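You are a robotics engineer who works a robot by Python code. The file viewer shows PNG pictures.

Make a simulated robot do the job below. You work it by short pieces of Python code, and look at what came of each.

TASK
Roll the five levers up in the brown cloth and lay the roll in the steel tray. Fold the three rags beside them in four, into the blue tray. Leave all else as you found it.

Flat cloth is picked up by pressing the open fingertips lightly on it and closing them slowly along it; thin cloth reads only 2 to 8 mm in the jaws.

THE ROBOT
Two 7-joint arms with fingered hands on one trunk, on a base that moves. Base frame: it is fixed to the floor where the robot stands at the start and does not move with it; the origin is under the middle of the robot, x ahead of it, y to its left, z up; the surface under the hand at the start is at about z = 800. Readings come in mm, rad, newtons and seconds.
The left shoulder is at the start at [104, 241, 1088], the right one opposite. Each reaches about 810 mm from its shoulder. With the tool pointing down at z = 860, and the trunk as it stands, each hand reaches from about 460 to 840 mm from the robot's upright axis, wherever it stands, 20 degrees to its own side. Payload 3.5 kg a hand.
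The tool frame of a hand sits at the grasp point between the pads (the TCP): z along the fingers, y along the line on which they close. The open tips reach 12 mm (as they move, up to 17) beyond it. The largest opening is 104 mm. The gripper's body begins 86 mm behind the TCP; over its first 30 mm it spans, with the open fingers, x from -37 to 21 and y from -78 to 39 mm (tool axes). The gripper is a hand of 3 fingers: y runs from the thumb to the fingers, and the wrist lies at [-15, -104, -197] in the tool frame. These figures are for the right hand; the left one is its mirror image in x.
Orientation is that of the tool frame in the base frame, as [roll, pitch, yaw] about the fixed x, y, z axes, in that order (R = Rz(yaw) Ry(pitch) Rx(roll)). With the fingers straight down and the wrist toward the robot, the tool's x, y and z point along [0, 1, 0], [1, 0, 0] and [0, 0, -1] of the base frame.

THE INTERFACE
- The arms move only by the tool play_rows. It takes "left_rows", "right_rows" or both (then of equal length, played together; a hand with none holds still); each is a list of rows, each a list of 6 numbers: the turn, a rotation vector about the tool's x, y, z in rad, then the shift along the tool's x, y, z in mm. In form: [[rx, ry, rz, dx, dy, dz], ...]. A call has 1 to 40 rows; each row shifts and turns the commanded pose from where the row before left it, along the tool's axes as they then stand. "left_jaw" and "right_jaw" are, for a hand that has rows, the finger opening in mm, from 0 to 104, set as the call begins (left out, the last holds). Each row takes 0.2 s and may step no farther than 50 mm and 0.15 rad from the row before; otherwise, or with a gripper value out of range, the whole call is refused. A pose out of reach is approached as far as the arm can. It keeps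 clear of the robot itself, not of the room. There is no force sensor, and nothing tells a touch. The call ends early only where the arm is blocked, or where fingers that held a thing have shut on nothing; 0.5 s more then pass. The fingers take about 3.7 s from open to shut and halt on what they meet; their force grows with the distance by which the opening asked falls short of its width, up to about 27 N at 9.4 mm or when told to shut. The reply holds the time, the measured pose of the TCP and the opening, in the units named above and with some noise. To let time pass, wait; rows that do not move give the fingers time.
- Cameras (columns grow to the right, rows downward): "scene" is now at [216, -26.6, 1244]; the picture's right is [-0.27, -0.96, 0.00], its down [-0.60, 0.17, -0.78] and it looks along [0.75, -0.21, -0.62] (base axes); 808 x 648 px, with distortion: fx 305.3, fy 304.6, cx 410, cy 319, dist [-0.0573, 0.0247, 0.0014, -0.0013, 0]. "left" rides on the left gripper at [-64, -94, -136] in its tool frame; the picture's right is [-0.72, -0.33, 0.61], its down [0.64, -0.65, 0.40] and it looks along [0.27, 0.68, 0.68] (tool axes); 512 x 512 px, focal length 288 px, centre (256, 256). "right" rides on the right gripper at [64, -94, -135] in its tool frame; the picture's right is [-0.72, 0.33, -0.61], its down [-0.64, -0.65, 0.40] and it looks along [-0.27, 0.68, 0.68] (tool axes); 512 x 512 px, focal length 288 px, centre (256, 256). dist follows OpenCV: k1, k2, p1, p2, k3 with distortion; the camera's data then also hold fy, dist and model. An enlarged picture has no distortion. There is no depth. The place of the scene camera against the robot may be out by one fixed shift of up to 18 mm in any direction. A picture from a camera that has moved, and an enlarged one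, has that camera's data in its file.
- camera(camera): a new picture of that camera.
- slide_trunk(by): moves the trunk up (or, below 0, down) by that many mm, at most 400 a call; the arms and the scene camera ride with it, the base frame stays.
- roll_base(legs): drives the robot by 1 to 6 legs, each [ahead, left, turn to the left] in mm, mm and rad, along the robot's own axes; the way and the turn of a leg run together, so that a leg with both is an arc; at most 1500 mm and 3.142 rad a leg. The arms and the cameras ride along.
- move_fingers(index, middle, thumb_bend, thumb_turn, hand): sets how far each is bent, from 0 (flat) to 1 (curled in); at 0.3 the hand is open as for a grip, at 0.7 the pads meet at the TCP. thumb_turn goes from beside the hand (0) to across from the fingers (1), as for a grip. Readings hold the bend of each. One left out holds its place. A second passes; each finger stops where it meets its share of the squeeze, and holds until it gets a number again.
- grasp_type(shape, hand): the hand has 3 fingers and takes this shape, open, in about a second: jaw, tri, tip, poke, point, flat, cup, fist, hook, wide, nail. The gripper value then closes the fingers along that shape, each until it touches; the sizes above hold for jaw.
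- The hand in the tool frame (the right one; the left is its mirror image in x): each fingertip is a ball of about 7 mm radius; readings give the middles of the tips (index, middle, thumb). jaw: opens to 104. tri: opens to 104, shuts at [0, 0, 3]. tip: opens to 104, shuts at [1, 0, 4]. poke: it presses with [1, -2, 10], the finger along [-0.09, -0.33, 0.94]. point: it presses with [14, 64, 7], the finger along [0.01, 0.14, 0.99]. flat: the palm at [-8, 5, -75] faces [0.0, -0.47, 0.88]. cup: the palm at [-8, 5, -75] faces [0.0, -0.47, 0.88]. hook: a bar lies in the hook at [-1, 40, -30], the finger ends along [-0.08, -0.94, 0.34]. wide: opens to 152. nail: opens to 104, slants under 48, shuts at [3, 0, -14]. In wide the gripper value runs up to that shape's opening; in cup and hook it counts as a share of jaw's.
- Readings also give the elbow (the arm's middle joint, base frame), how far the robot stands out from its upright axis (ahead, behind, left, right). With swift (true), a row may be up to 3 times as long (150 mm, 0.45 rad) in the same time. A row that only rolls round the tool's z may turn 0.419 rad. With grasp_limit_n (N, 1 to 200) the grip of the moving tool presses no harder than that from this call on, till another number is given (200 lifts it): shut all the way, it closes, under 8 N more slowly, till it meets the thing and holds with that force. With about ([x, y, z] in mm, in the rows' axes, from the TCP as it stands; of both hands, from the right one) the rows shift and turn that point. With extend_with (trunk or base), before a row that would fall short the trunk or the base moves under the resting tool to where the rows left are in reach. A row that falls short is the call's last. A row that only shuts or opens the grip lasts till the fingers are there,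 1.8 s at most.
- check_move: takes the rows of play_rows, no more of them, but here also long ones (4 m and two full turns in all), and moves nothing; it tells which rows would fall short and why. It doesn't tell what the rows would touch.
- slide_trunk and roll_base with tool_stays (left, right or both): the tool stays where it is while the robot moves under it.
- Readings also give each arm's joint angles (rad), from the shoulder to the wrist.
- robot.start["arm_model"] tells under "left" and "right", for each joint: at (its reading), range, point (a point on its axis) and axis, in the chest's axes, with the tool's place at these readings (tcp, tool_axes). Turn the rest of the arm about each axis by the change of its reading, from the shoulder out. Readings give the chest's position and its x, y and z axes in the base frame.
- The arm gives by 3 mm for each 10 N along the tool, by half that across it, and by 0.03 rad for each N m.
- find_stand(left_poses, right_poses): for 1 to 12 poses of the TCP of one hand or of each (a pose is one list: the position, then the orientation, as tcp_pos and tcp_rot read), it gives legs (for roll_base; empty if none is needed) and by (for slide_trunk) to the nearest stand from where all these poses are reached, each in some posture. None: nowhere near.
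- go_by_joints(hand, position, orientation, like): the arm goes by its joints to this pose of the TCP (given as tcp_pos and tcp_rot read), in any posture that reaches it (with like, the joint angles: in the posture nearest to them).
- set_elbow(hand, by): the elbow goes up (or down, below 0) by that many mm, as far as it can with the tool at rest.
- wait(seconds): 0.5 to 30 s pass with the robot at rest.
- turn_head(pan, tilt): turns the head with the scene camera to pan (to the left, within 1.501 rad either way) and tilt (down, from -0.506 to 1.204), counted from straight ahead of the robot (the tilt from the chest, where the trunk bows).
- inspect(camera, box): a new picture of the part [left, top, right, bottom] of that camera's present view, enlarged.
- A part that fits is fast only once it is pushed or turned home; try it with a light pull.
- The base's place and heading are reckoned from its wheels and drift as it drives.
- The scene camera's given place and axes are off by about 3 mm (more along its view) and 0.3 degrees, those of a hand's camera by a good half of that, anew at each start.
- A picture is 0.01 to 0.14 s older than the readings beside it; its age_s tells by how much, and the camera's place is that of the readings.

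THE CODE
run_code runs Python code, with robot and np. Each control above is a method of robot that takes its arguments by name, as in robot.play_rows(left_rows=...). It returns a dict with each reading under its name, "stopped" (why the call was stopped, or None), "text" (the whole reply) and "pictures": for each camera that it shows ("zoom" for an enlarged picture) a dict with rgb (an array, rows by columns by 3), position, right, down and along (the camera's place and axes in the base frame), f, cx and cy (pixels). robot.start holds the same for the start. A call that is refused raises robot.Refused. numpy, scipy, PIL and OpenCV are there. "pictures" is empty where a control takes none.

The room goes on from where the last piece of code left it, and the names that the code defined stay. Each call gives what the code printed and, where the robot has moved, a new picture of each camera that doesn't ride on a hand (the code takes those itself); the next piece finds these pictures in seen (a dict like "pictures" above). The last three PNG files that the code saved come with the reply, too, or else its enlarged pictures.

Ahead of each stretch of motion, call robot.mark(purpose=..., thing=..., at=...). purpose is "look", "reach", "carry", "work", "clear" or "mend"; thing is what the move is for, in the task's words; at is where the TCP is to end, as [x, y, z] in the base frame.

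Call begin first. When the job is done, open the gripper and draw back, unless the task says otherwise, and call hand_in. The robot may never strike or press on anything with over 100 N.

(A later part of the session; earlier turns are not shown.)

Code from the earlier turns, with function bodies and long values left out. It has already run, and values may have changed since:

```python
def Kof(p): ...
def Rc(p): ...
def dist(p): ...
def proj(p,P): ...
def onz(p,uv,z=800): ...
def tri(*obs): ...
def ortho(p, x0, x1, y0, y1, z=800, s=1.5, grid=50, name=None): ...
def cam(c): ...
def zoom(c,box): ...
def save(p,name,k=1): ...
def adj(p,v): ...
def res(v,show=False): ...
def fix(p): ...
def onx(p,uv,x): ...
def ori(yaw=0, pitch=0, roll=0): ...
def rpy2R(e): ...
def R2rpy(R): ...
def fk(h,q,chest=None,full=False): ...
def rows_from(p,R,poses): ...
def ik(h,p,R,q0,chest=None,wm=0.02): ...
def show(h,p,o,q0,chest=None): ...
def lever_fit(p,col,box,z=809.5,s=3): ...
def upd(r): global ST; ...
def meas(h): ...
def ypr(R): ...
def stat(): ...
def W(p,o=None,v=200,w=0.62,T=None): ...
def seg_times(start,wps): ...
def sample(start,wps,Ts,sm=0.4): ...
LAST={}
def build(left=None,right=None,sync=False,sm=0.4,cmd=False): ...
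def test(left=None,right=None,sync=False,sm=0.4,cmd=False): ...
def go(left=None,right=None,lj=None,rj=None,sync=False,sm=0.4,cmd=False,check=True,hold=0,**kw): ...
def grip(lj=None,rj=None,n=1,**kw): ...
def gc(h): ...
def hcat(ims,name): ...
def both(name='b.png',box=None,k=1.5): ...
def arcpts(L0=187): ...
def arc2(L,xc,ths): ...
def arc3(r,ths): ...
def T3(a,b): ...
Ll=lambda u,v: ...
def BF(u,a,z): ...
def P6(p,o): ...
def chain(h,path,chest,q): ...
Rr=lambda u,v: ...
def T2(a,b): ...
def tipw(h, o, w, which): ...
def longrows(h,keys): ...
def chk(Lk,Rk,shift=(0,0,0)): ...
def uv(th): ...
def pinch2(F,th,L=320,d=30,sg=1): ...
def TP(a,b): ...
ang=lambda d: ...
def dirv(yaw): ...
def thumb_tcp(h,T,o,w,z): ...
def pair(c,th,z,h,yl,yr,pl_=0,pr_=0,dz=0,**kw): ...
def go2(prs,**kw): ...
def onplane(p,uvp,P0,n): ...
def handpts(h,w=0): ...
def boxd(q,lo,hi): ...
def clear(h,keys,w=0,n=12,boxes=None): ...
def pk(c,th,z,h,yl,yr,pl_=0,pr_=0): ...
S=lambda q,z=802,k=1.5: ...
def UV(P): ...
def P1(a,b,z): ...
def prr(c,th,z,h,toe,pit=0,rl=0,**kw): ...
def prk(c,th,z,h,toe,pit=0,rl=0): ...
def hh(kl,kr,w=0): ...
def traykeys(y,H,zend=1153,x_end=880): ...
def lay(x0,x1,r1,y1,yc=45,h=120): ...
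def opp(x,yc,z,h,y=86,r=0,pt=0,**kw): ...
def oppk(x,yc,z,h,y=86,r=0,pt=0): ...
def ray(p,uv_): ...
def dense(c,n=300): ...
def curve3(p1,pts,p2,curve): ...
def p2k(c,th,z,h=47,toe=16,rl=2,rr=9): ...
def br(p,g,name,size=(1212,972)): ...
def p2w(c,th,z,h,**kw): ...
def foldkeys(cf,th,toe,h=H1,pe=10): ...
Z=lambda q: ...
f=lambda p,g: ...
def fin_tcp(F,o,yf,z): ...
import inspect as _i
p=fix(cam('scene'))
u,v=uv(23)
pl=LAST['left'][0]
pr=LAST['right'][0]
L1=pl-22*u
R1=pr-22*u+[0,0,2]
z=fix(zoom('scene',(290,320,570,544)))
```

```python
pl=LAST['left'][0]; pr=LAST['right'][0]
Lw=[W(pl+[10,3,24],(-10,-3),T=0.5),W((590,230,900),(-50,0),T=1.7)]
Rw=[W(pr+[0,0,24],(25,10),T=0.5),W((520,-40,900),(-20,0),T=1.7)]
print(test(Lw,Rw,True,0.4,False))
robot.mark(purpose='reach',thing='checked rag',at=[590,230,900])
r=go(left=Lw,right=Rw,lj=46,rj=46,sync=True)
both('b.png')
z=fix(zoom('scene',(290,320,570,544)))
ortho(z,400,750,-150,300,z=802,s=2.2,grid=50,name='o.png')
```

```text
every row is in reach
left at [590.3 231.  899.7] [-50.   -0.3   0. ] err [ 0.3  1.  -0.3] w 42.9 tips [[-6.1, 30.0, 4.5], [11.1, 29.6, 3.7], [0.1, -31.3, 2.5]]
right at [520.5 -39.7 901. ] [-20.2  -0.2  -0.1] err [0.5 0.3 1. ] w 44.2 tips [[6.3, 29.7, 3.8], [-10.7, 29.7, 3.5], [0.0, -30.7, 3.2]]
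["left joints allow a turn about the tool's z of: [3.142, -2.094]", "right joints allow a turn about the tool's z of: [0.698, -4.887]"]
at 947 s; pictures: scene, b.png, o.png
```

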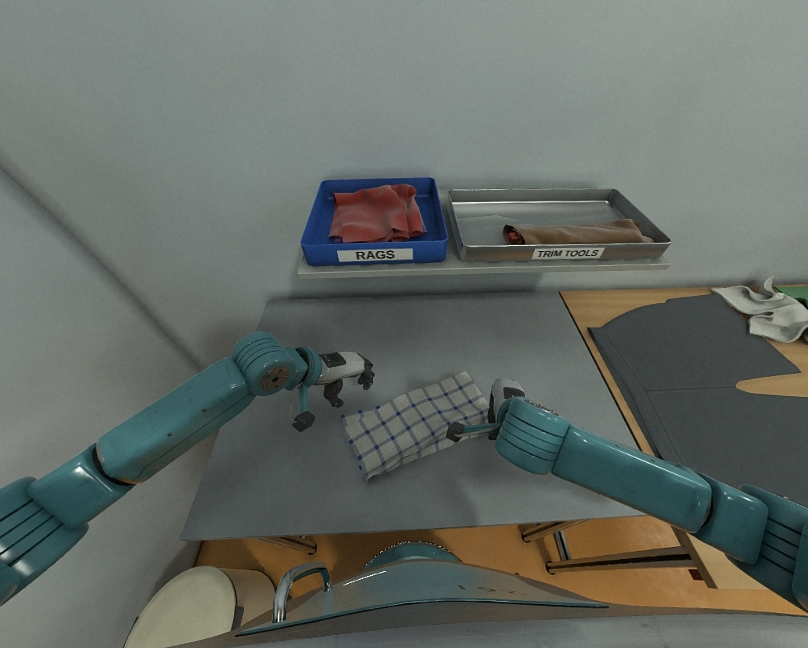

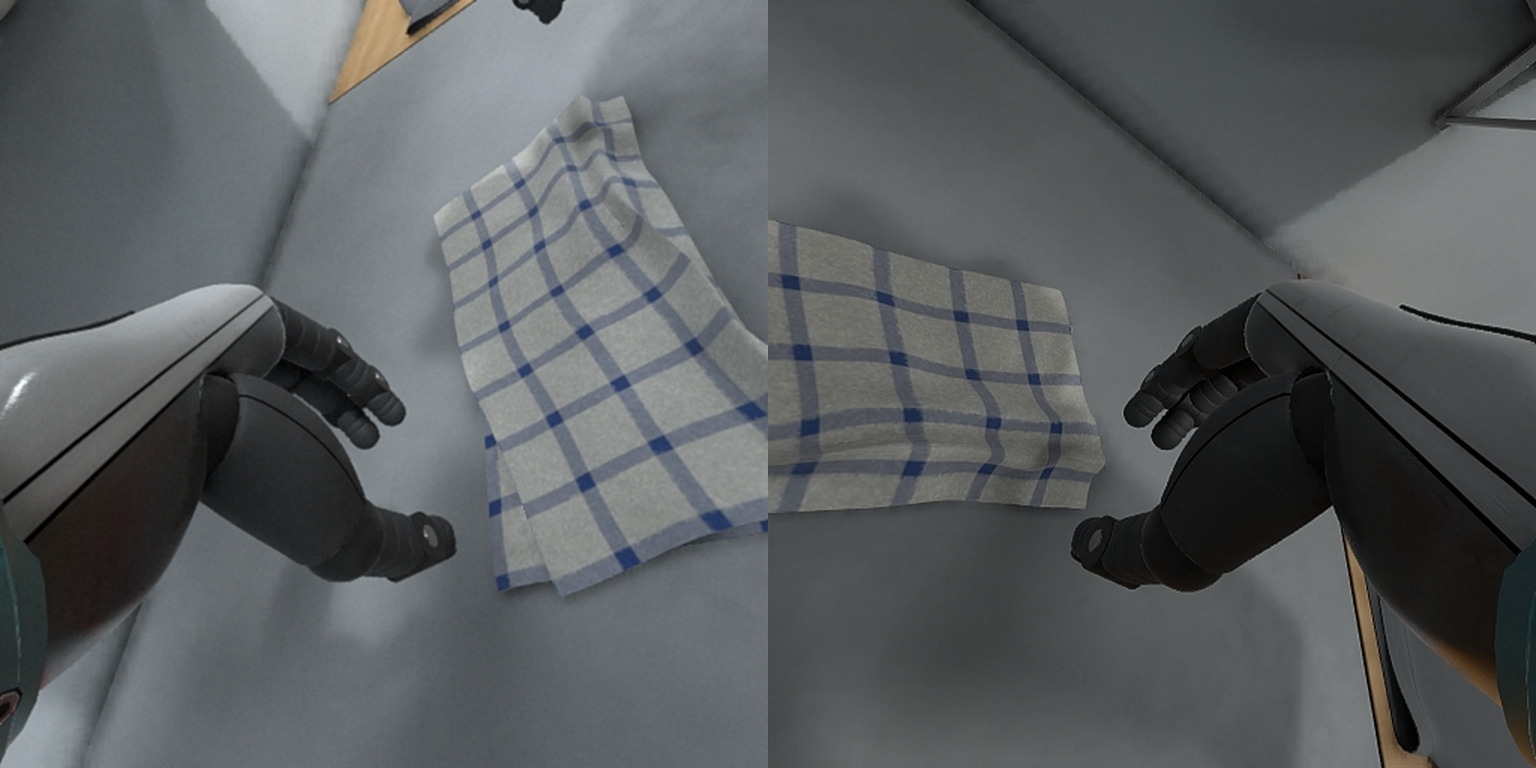

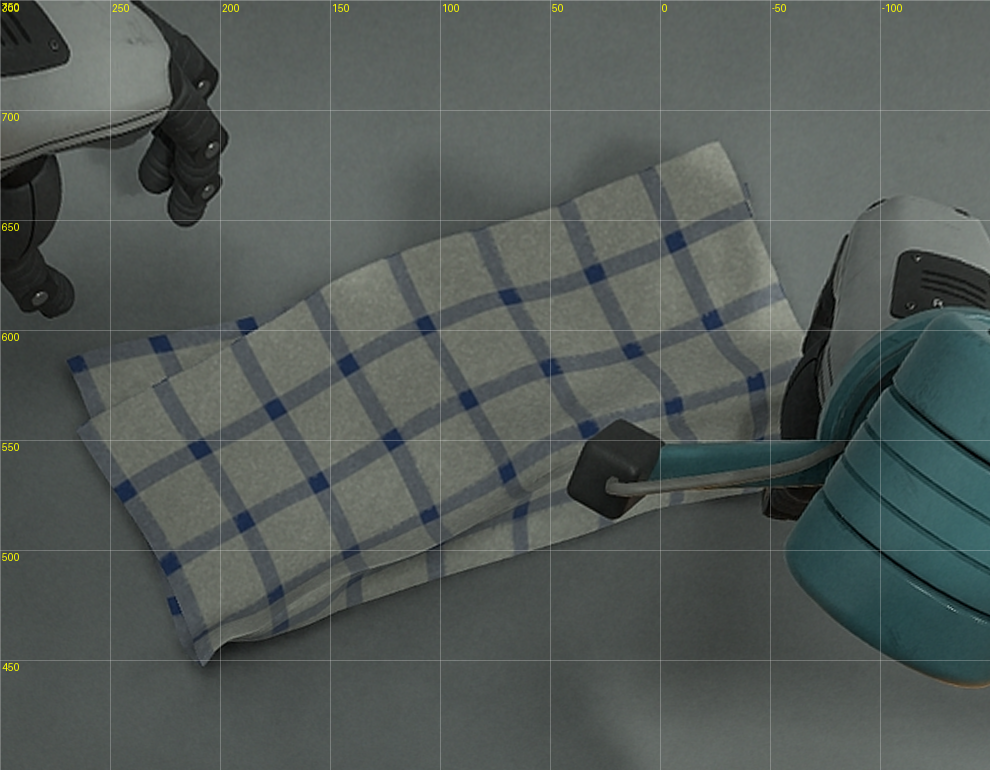

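```python
pL=cam('left'); pR=cam('right')
zl=zoom('left',(280,50,512,410)); zr=zoom('right',(0,130,240,370))
print(zl['rgb'].shape,zr['rgb'].shape)
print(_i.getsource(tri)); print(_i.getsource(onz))
a=ortho(pL,430,720,-110,300,z=803,s=2.0,grid=50); b=ortho(pR,430,720,-110,300,z=803,s=2.0,grid=50)
hcat([a,b],'o2.png')
br(zr,1.6,'zr.png',1000)
br(zl,1.3,'zl.png',1000)
```

```text
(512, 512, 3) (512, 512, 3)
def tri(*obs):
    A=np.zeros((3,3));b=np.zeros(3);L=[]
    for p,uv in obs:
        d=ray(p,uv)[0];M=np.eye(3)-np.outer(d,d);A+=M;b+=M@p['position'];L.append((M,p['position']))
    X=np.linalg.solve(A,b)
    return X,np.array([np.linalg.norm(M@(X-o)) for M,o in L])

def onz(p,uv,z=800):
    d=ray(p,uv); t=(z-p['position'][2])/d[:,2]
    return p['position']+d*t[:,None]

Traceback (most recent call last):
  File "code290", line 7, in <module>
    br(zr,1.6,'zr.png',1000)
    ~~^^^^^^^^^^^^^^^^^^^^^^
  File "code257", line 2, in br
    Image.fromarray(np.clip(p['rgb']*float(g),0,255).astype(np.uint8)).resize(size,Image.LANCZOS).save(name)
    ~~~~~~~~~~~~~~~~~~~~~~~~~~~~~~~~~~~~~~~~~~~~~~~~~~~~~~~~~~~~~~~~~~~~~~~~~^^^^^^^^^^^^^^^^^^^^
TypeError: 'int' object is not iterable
at 947 s; pictures: o2.png
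```

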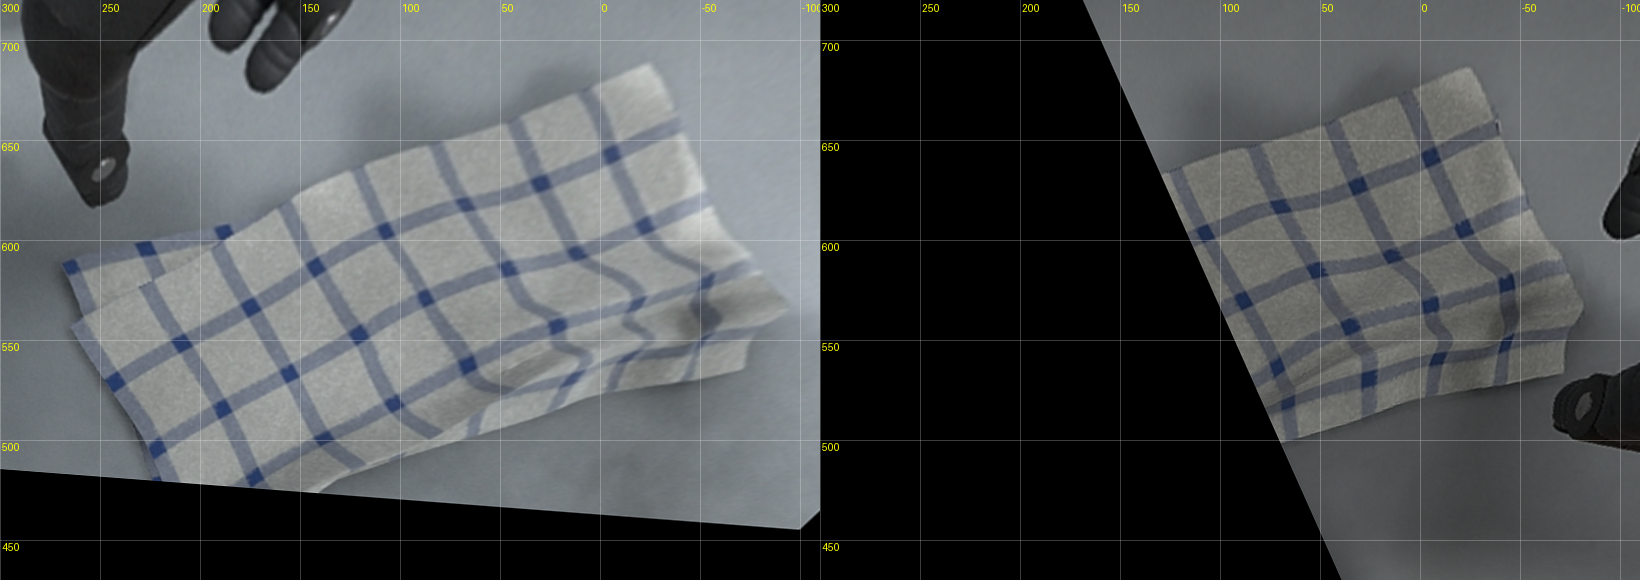

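```python
TH=-66; C=(557.5,92); H=49.5
kl,kr=p2k(C,TH,826,H,17,5,8); print(kl,kr)
Lk=[((615,200,890),(-62,0,-2)),((645,150,862),(-78,0,-5)),(kl[0],kl[1])]
Rk=[((548,66,850),(-43,0,5)),((553,88,820),(-49,0,8)),((513,72,819),kr[1])]
for a,b in zip(Lk,Rk): print(hh(a,b,52))
for t in np.linspace(0,1,6):
    a=(np.array(Lk[1][0])*(1-t)+np.array(Lk[2][0])*t, tuple(np.array(Lk[1][1])*(1-t)+np.array(Lk[2][1])*t)); b=(np.array(Rk[1][0])*(1-t)+np.array(Rk[2][0])*t,Rk[1][1])
    print(t,hh(a,b,52))
print(chk(Lk,Rk))
```

```text
(array([602.7, 112.1, 826. ]), (-83, 0, -5)) (array([512.3,  71.9, 826. ]), (-49, 0, 8))
51
33
17
0.0 33
0.2 28
0.4 24
0.6000000000000001 21
0.8 19
1.0 17
every row is in reach
left fingertips at the last pose, as now bent (base frame): [[600.0, 81.0, 823.0], [617.0, 83.0, 821.0], [599.0, 142.0, 823.0]]
right fingertips at the last pose, as now bent (base frame): [[537.0, 54.0, 816.0], [525.0, 43.0, 813.0], [493.0, 96.0, 816.0]]
at 947 s; pictures: scene
```

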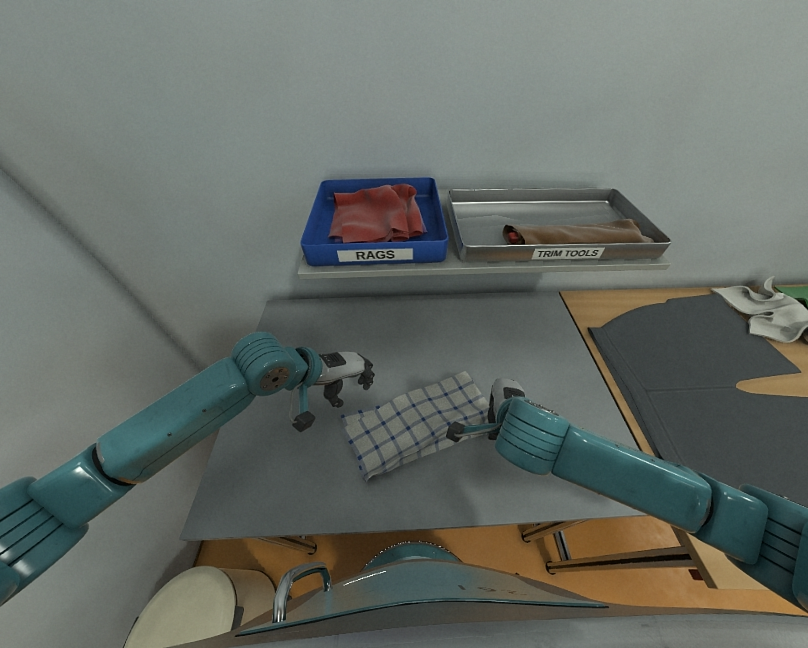

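```python
robot.mark(purpose='reach',thing='checked rag',at=[513,72,819])
Lw=[W(*Lk[0],T=0.9),W(*Lk[1],T=0.6),W(*Lk[2],T=1.2)]
Rw=[W(*Rk[0],T=0.9),W(*Rk[1],T=0.6),W(*Rk[2],T=1.2)]
r=go(left=Lw,right=Rw,lj=52,rj=52,sync=True,sm=0.25)
both('b.png')
pL=cam('left'); pR=cam('right')
a=ortho(pL,430,720,-110,300,z=803,s=2.0,grid=50); b=ortho(pR,430,720,-110,300,z=803,s=2.0,grid=50)
hcat([a,b],'o2.png')
z=fix(zoom('scene',(290,320,570,544)))
ortho(z,400,750,-150,300,z=802,s=2.2,grid=50,name='o.png')
```

```text
left at [602.8 111.1 826.1] [-82.8   0.2  -5. ] err [ 0.1 -1.   0.1] w 50.2 tips [[-6.3, 32.1, 4.3], [10.0, 32.5, 4.0], [0.4, -34.2, 3.1]]
right at [512.6  71.7 819.1] [-48.8   0.    8.3] err [-0.4 -0.3  0.1] w 50.6 tips [[5.5, 32.8, 4.2], [-11.2, 33.1, 4.8], [-0.1, -33.8, 2.6]]
["left joints allow a turn about the tool's z of: [0.524, -1.571]", "right joints allow a turn about the tool's z of: [0.524, -6.283]"]
at 950 s; pictures: scene, b.png, o2.png, o.png
```

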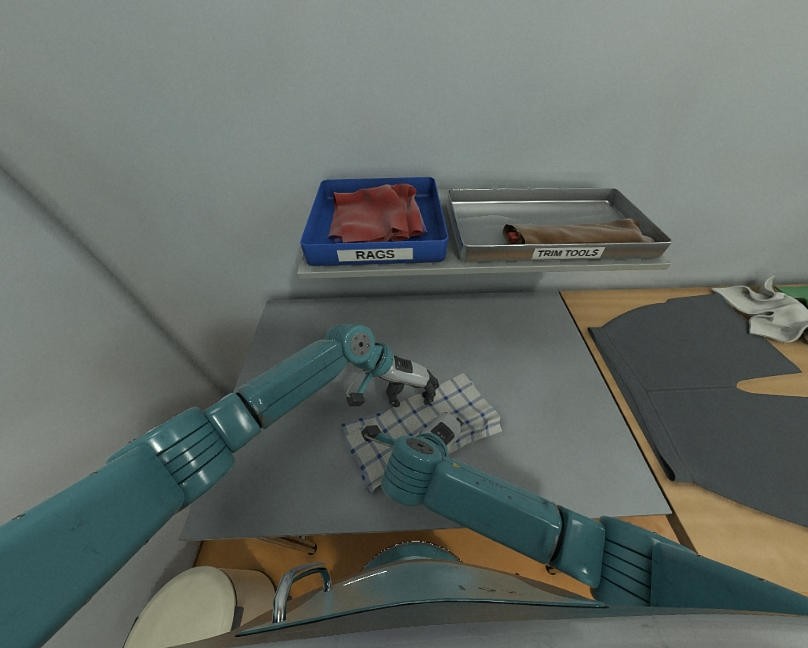

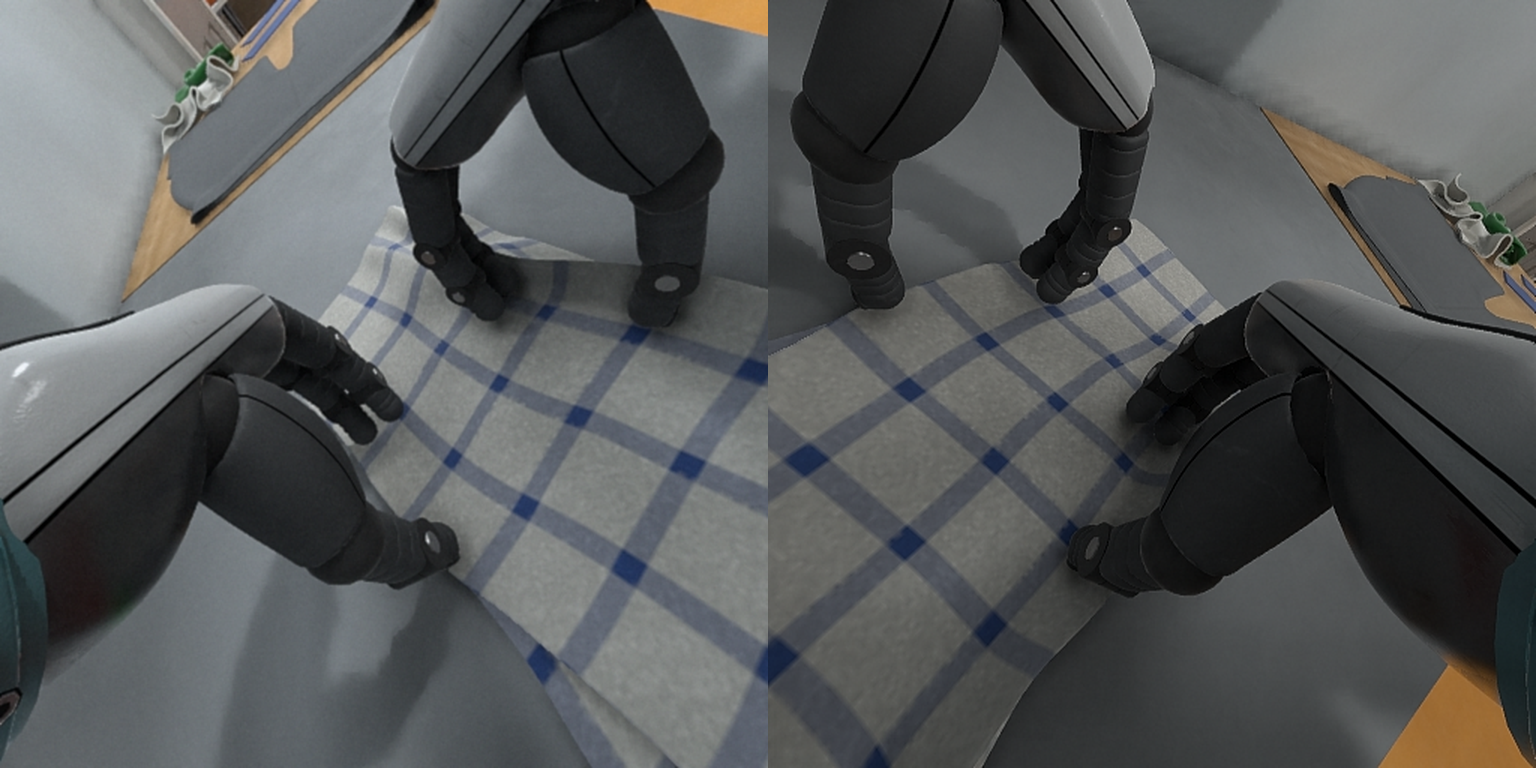

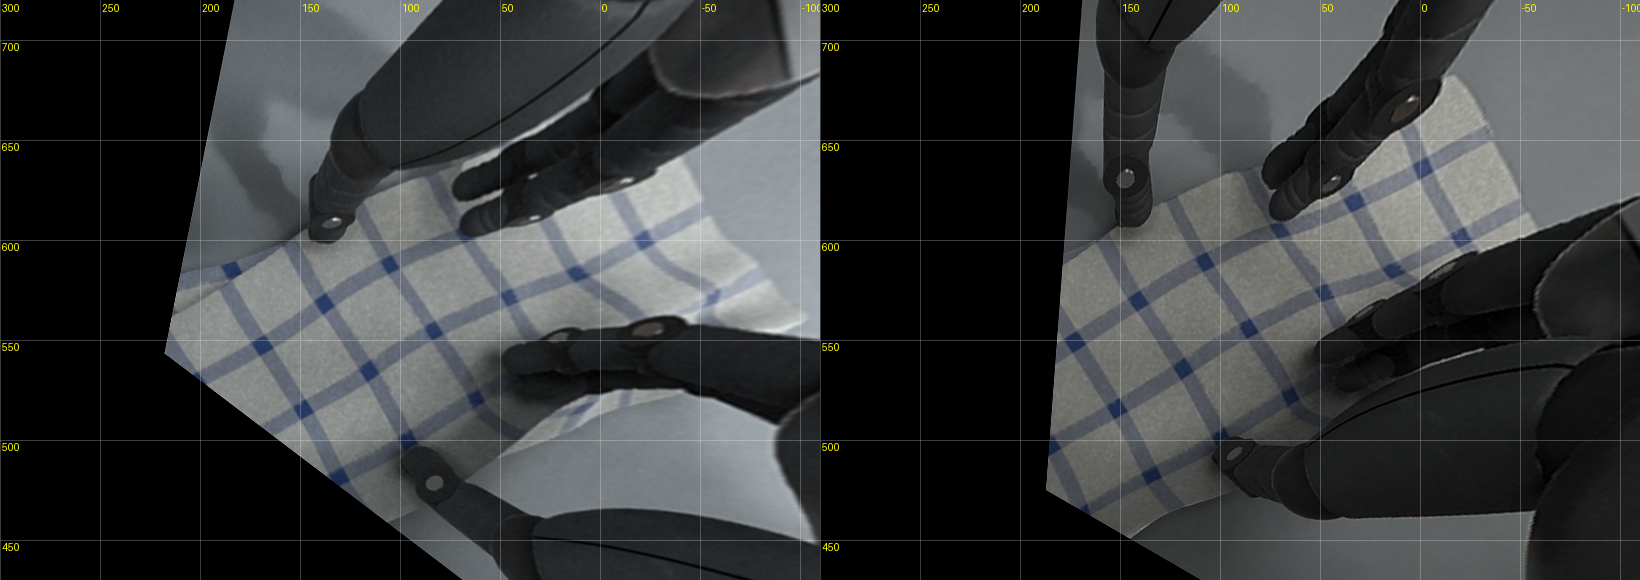

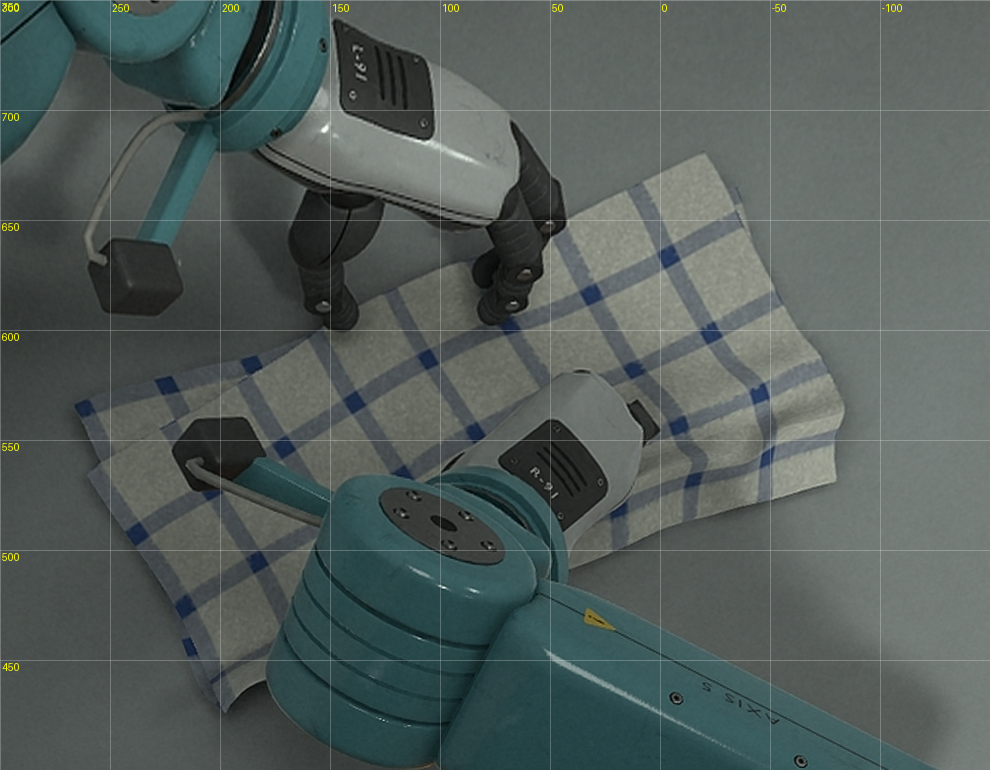

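```python
kr=(np.array([512,71,810.5]),(-48,0,8))
for yl in(-83,-81):
  for pos in((589.5,112),(592,113)):
    kl=(np.array([*pos,810.5]),(yl,0,-5))
    print(yl,pos,[hh(kl,kr,w) for w in(52,32,0)], np.round([kl[0]+ori(*kl[1])@np.array(q) for q in([-6,33,4],[11,33,4],[0,-34,3])]).tolist())
zl=zoom('left',(250,300,430,480)); br(zl,1.4,'zl.png',(900,900))
zr=zoom('right',(0,150,260,410)); br(zr,1.8,'zr.png',(900,900))
```

```text
-83 (589.5, 112) [9, 9, 9] [[587.0, 78.0, 807.0], [604.0, 81.0, 806.0], [585.0, 146.0, 808.0]]
-83 (592, 113) [11, 11, 11] [[590.0, 79.0, 807.0], [607.0, 82.0, 806.0], [588.0, 147.0, 808.0]]
-81 (589.5, 112) [5, 5, 5] [[588.0, 78.0, 807.0], [605.0, 81.0, 806.0], [584.0, 146.0, 808.0]]
-81 (592, 113) [7, 7, 7] [[591.0, 79.0, 807.0], [608.0, 82.0, 806.0], [586.0, 147.0, 808.0]]
at 950 s; pictures: zl.png, zr.png
```

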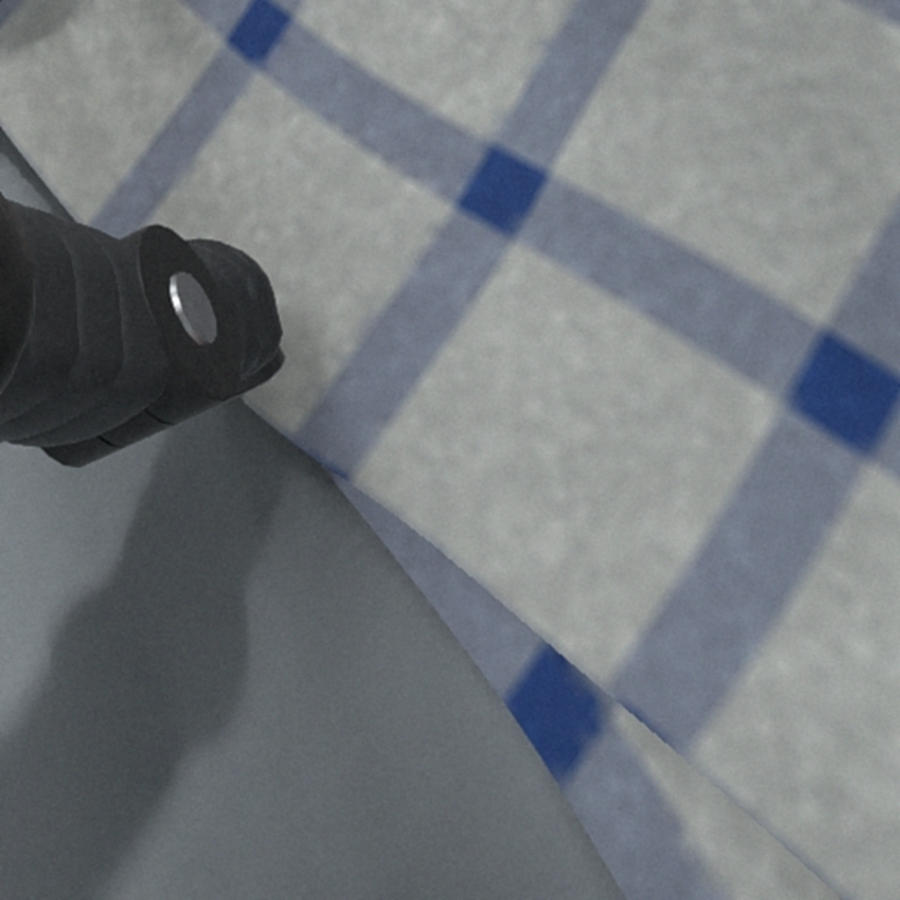

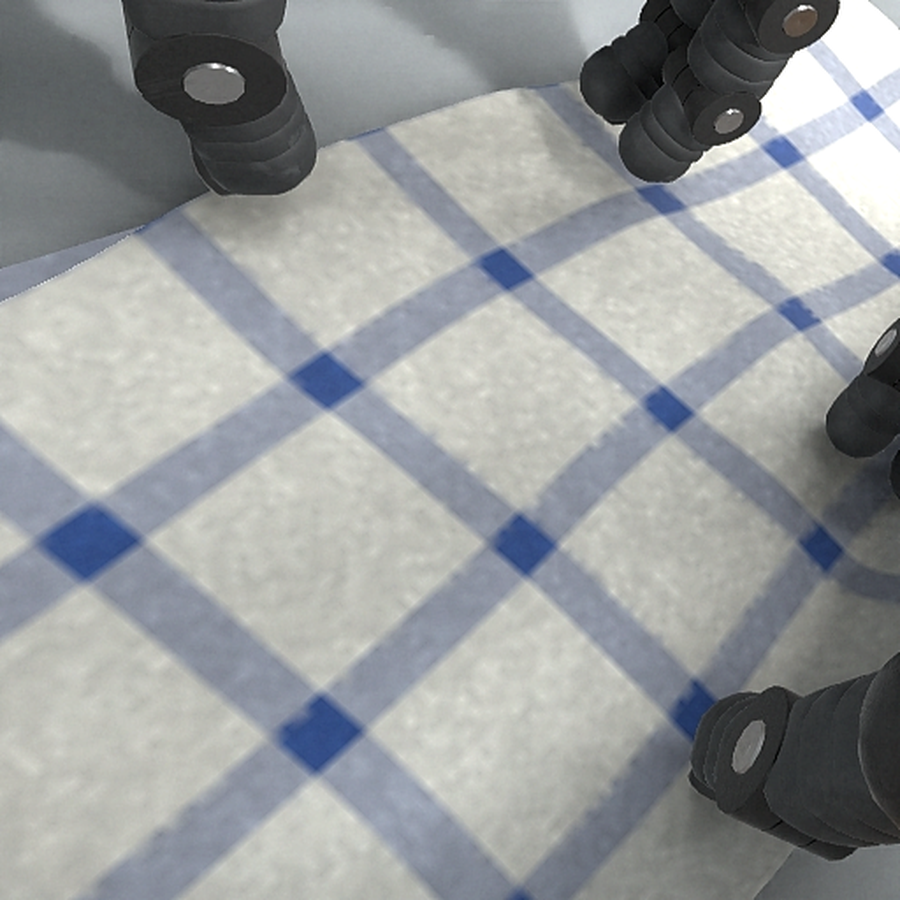

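```python
kl=(np.array([588,112,810.5]),(-82,0,-5)); kr=(np.array([512,71,810.5]),(-48,0,8))
print(hh(kl,kr,52),hh(kl,kr,0))
robot.mark(purpose='reach',thing='checked rag',at=[588,112,810.5])
r=go(left=[W(kl[0]+[1,0,9],kl[1],T=0.5),W(*kl,T=0.6)],right=[W(kr[0]+[0.5,0.5,8],kr[1],T=0.5),W(*kr,T=0.6)],sync=True,sm=0.2)
robot.mark(purpose='work',thing='checked rag',at=[588,112,810.5])
r=upd(robot.play_rows(left_rows=[[0]*6]*4,right_rows=[[0]*6]*4,left_jaw=32,right_jaw=32))
stat()
both('b.png')
```

```text
5 5
left at [588.8 111.7 813.8] [-82.2   0.3  -4.9] err [ 0.8 -0.3  3.3] w 51.0 tips [[-6.3, 32.1, 4.3], [11.1, 32.4, 4.2], [0.4, -34.2, 3.1]]
right at [513.   71.5 814.3] [-48.3   0.2   8.1] err [1.  0.5 3.8] w 50.8 tips [[5.5, 32.8, 4.2], [-11.3, 33.4, 3.2], [-0.1, -33.8, 2.6]]
["left joints allow a turn about the tool's z of: [0.524, -0.698]", "right joints allow a turn about the tool's z of: [0.524, -6.283]"]
left [587.3 111.1 813.1] [-82.3   0.4  -5. ] w 22.0 tips [[-6.0, 13.8, 3.8], [9.9, 17.4, 3.5], [-0.4, -16.8, 2.2]] q [0.726, 0.194, -1.063, 1.112, 1.23, -0.956, -0.866] elb [400.0, 395.0, 1082.0]
right [513.7  71.8 814. ] [-48.2  -0.1   8.2] w 19.8 tips [[5.2, 15.0, 3.4], [-11.8, 16.7, 3.3], [0.8, -17.4, 1.3]] q [0.29, 0.112, -1.117, 1.63, -0.398, -1.744, 1.93] elb [284.0, -128.0, 1018.0]
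t 953.8 base [160.2, 117.1, -0.001] chest [182.1, 120.5, 1310.8] [0.9983, 0.0009, -0.0585] trunk [-405.0, 349.0]
at 954 s; pictures: scene, b.png
```

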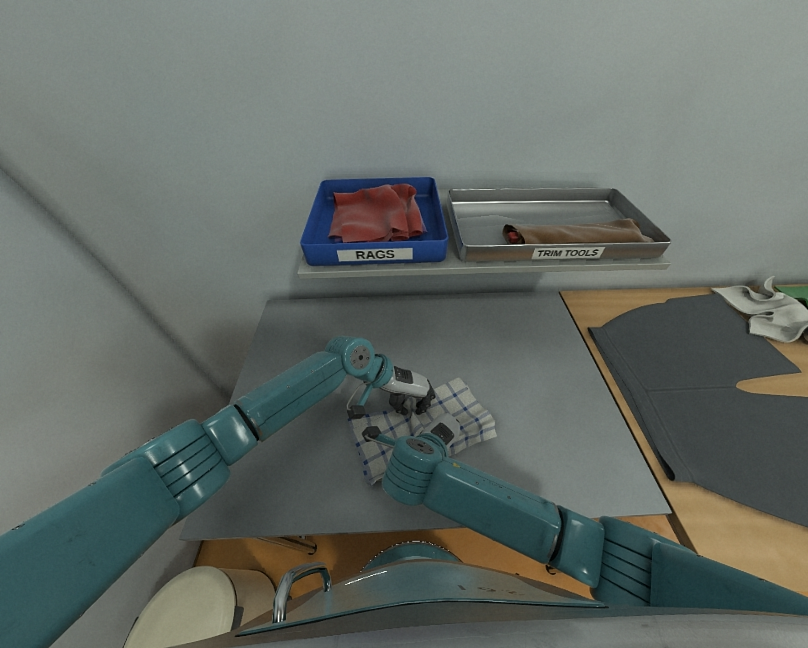

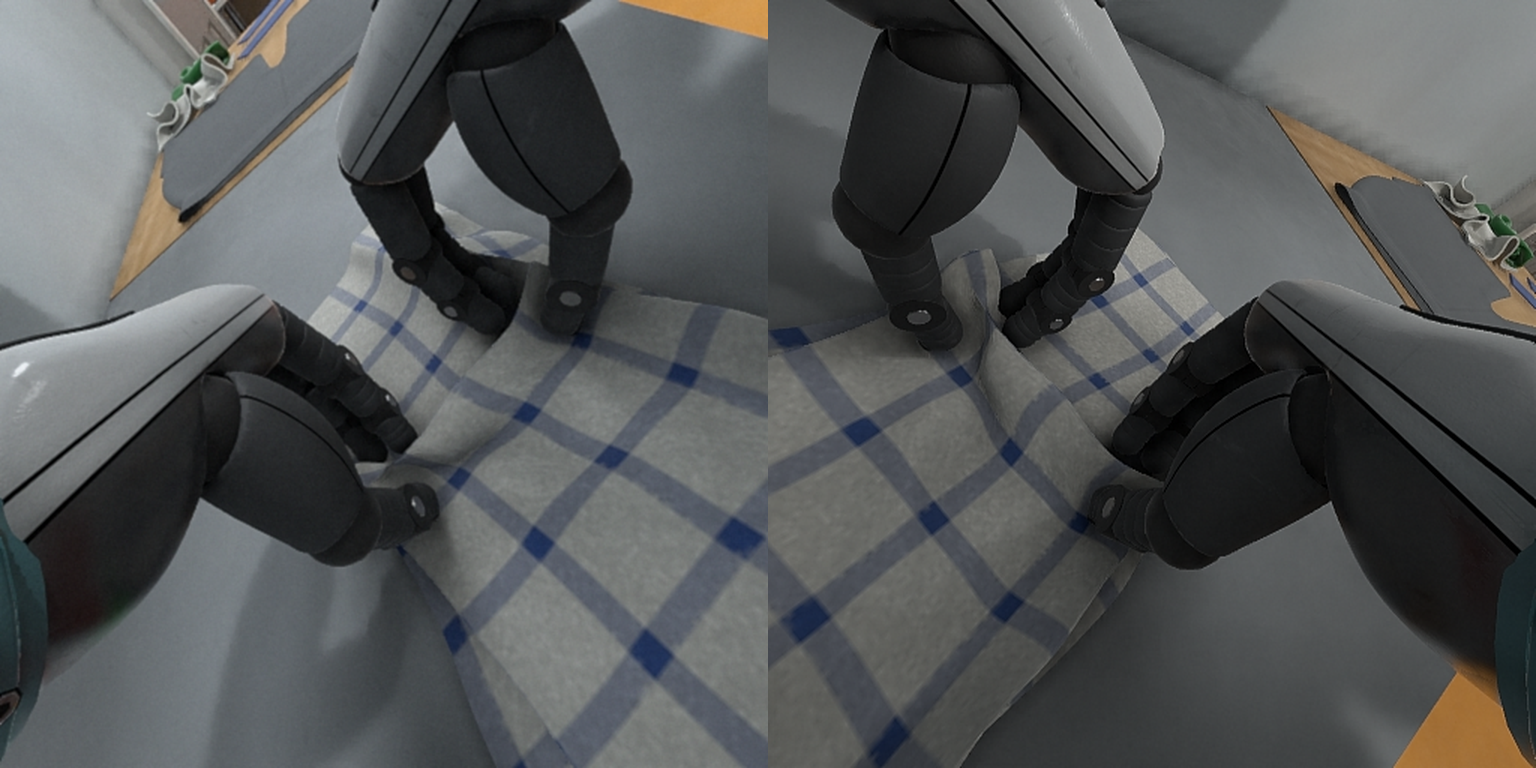

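```python
r=upd(robot.play_rows(left_rows=[[0]*6]*5,right_rows=[[0]*6]*5,left_jaw=0,right_jaw=0))
stat()
both('b.png')
both('b2.png',box=(150,230,330,410))
```

```text
left [586.8 110.7 813.3] [-82.3   0.4  -5.1] w 9.0 tips [[-5.3, 7.3, 2.9], [10.6, 11.4, 3.1], [-1.1, -10.4, 3.2]] q [0.726, 0.194, -1.063, 1.114, 1.232, -0.956, -0.864] elb [400.0, 395.0, 1082.0]
right [513.7  72.2 813.5] [-48.3  -0.3   8.3] w 8.1 tips [[5.6, 7.3, 2.8], [-11.0, 6.5, 1.4], [0.5, -7.2, 0.9]] q [0.288, 0.112, -1.115, 1.63, -0.396, -1.74, 1.932] elb [284.0, -128.0, 1018.0]
t 955.5 base [160.2, 117.2, 0.001] chest [182.1, 120.6, 1310.8] [0.9983, 0.0009, -0.0585] trunk [-405.0, 349.0]
at 956 s; pictures: scene, b.png, b2.png
```

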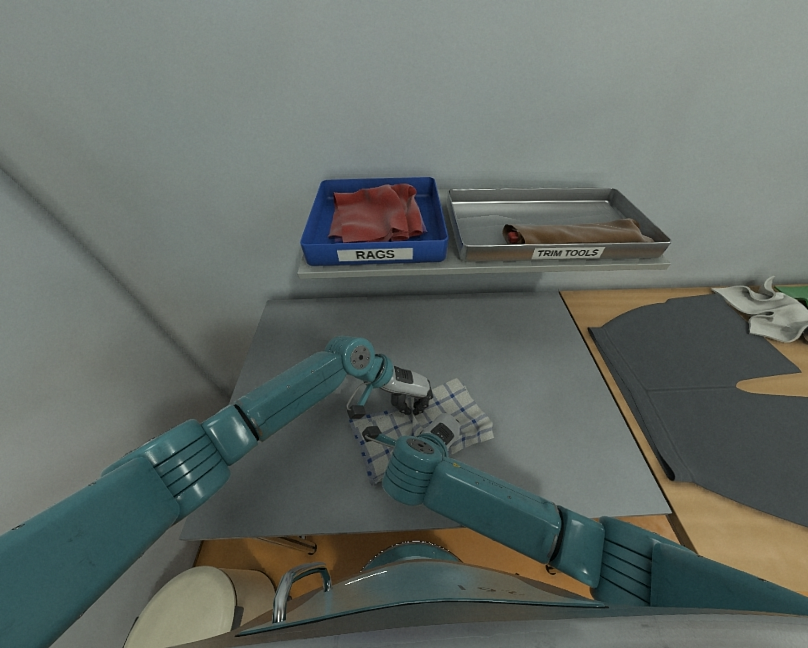

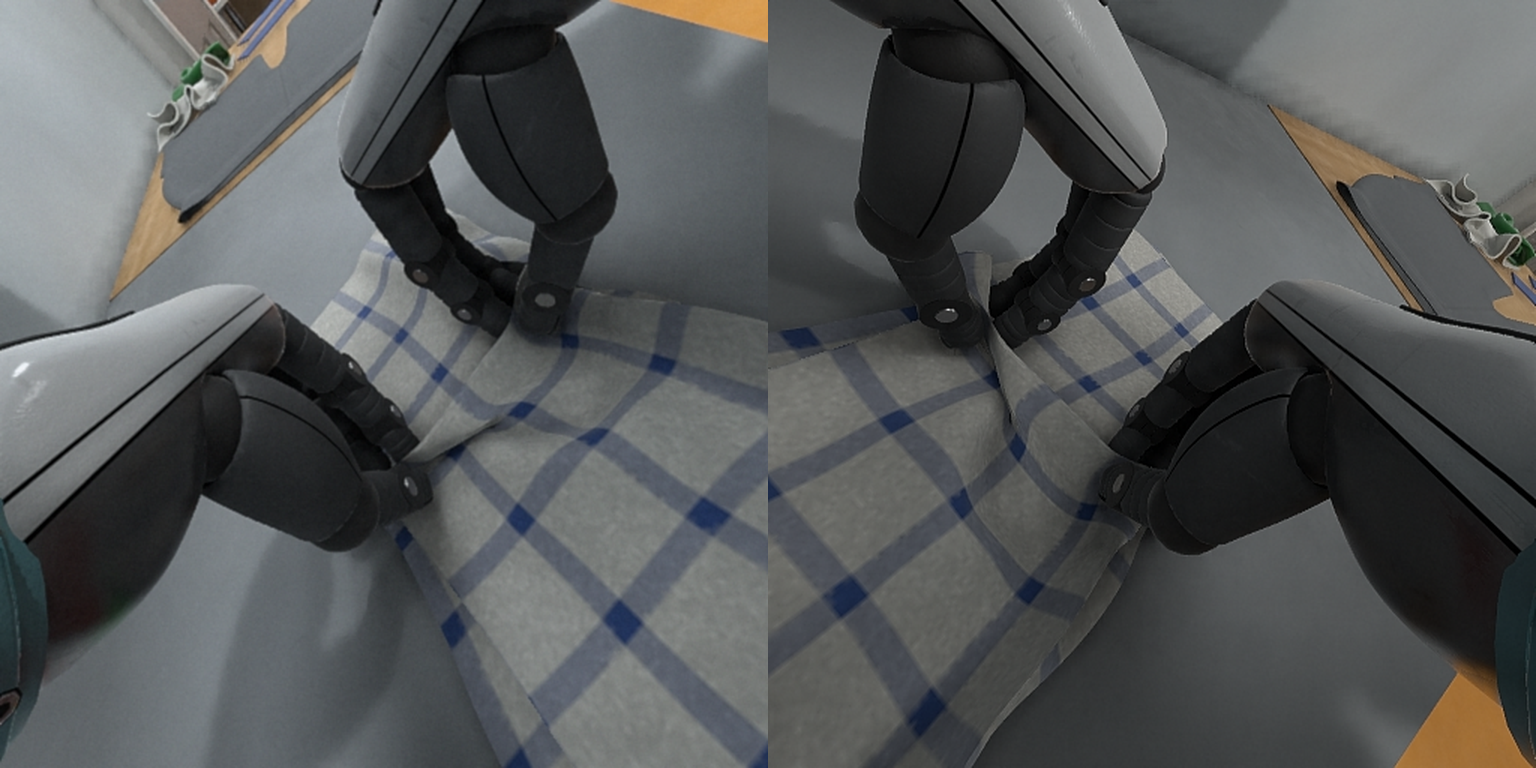

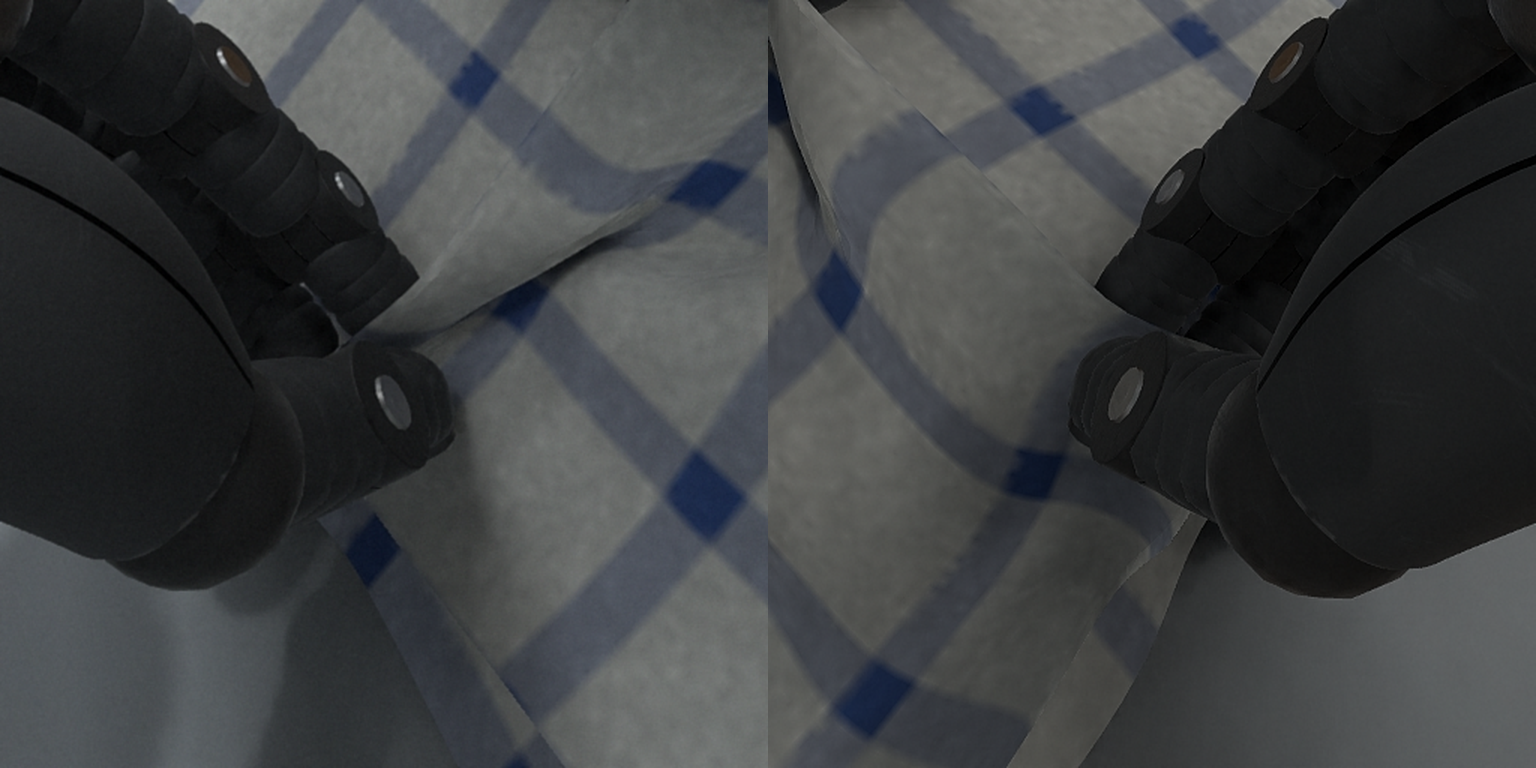

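```python
C=(550,91.5); TH=-63; H=42.7; TOE=17; RLl=5; RLr=8
print(p2k(C,TH,875,H,17,5,8), hh(*p2k(C,TH,875,H,17,5,8),0), hh(*p2k(C,TH,875,H,18,5,8),0))
TOE=18
robot.mark(purpose='work',thing='checked rag',at=[588,111,875])
r=go2([p2w(C,TH,830,H,v=45),p2w(C,TH,875,H,v=70)],cmd=True)
both('b.png')
z=fix(zoom('scene',(290,320,570,544))); br(z,1.4,'z.png',(1000,1000))
```

```text
((array([588. , 110.9, 875. ]), (-80, 0, -5)), (array([512. ,  72.1, 875. ]), (-46, 0, 8))) 4 8
left at [587.4 111.  874.4] [-81.3   0.   -5.1] err [-0.6  0.1 -0.6] w 5.9 tips [[-7.2, 5.3, 2.7], [9.4, 7.0, 2.1], [-1.8, -8.8, 2.7]]
right at [512.8  72.5 874.7] [-45.   -0.2   8.2] err [ 0.8  0.4 -0.3] w 4.4 tips [[6.0, 7.0, 4.0], [-10.9, 5.8, 2.9], [2.3, -8.2, 2.2]]
["left joints allow a turn about the tool's z of: [1.047, -0.873]", "right joints allow a turn about the tool's z of: [0.349, -2.443]"]
at 958 s; pictures: scene, b.png, z.png
```

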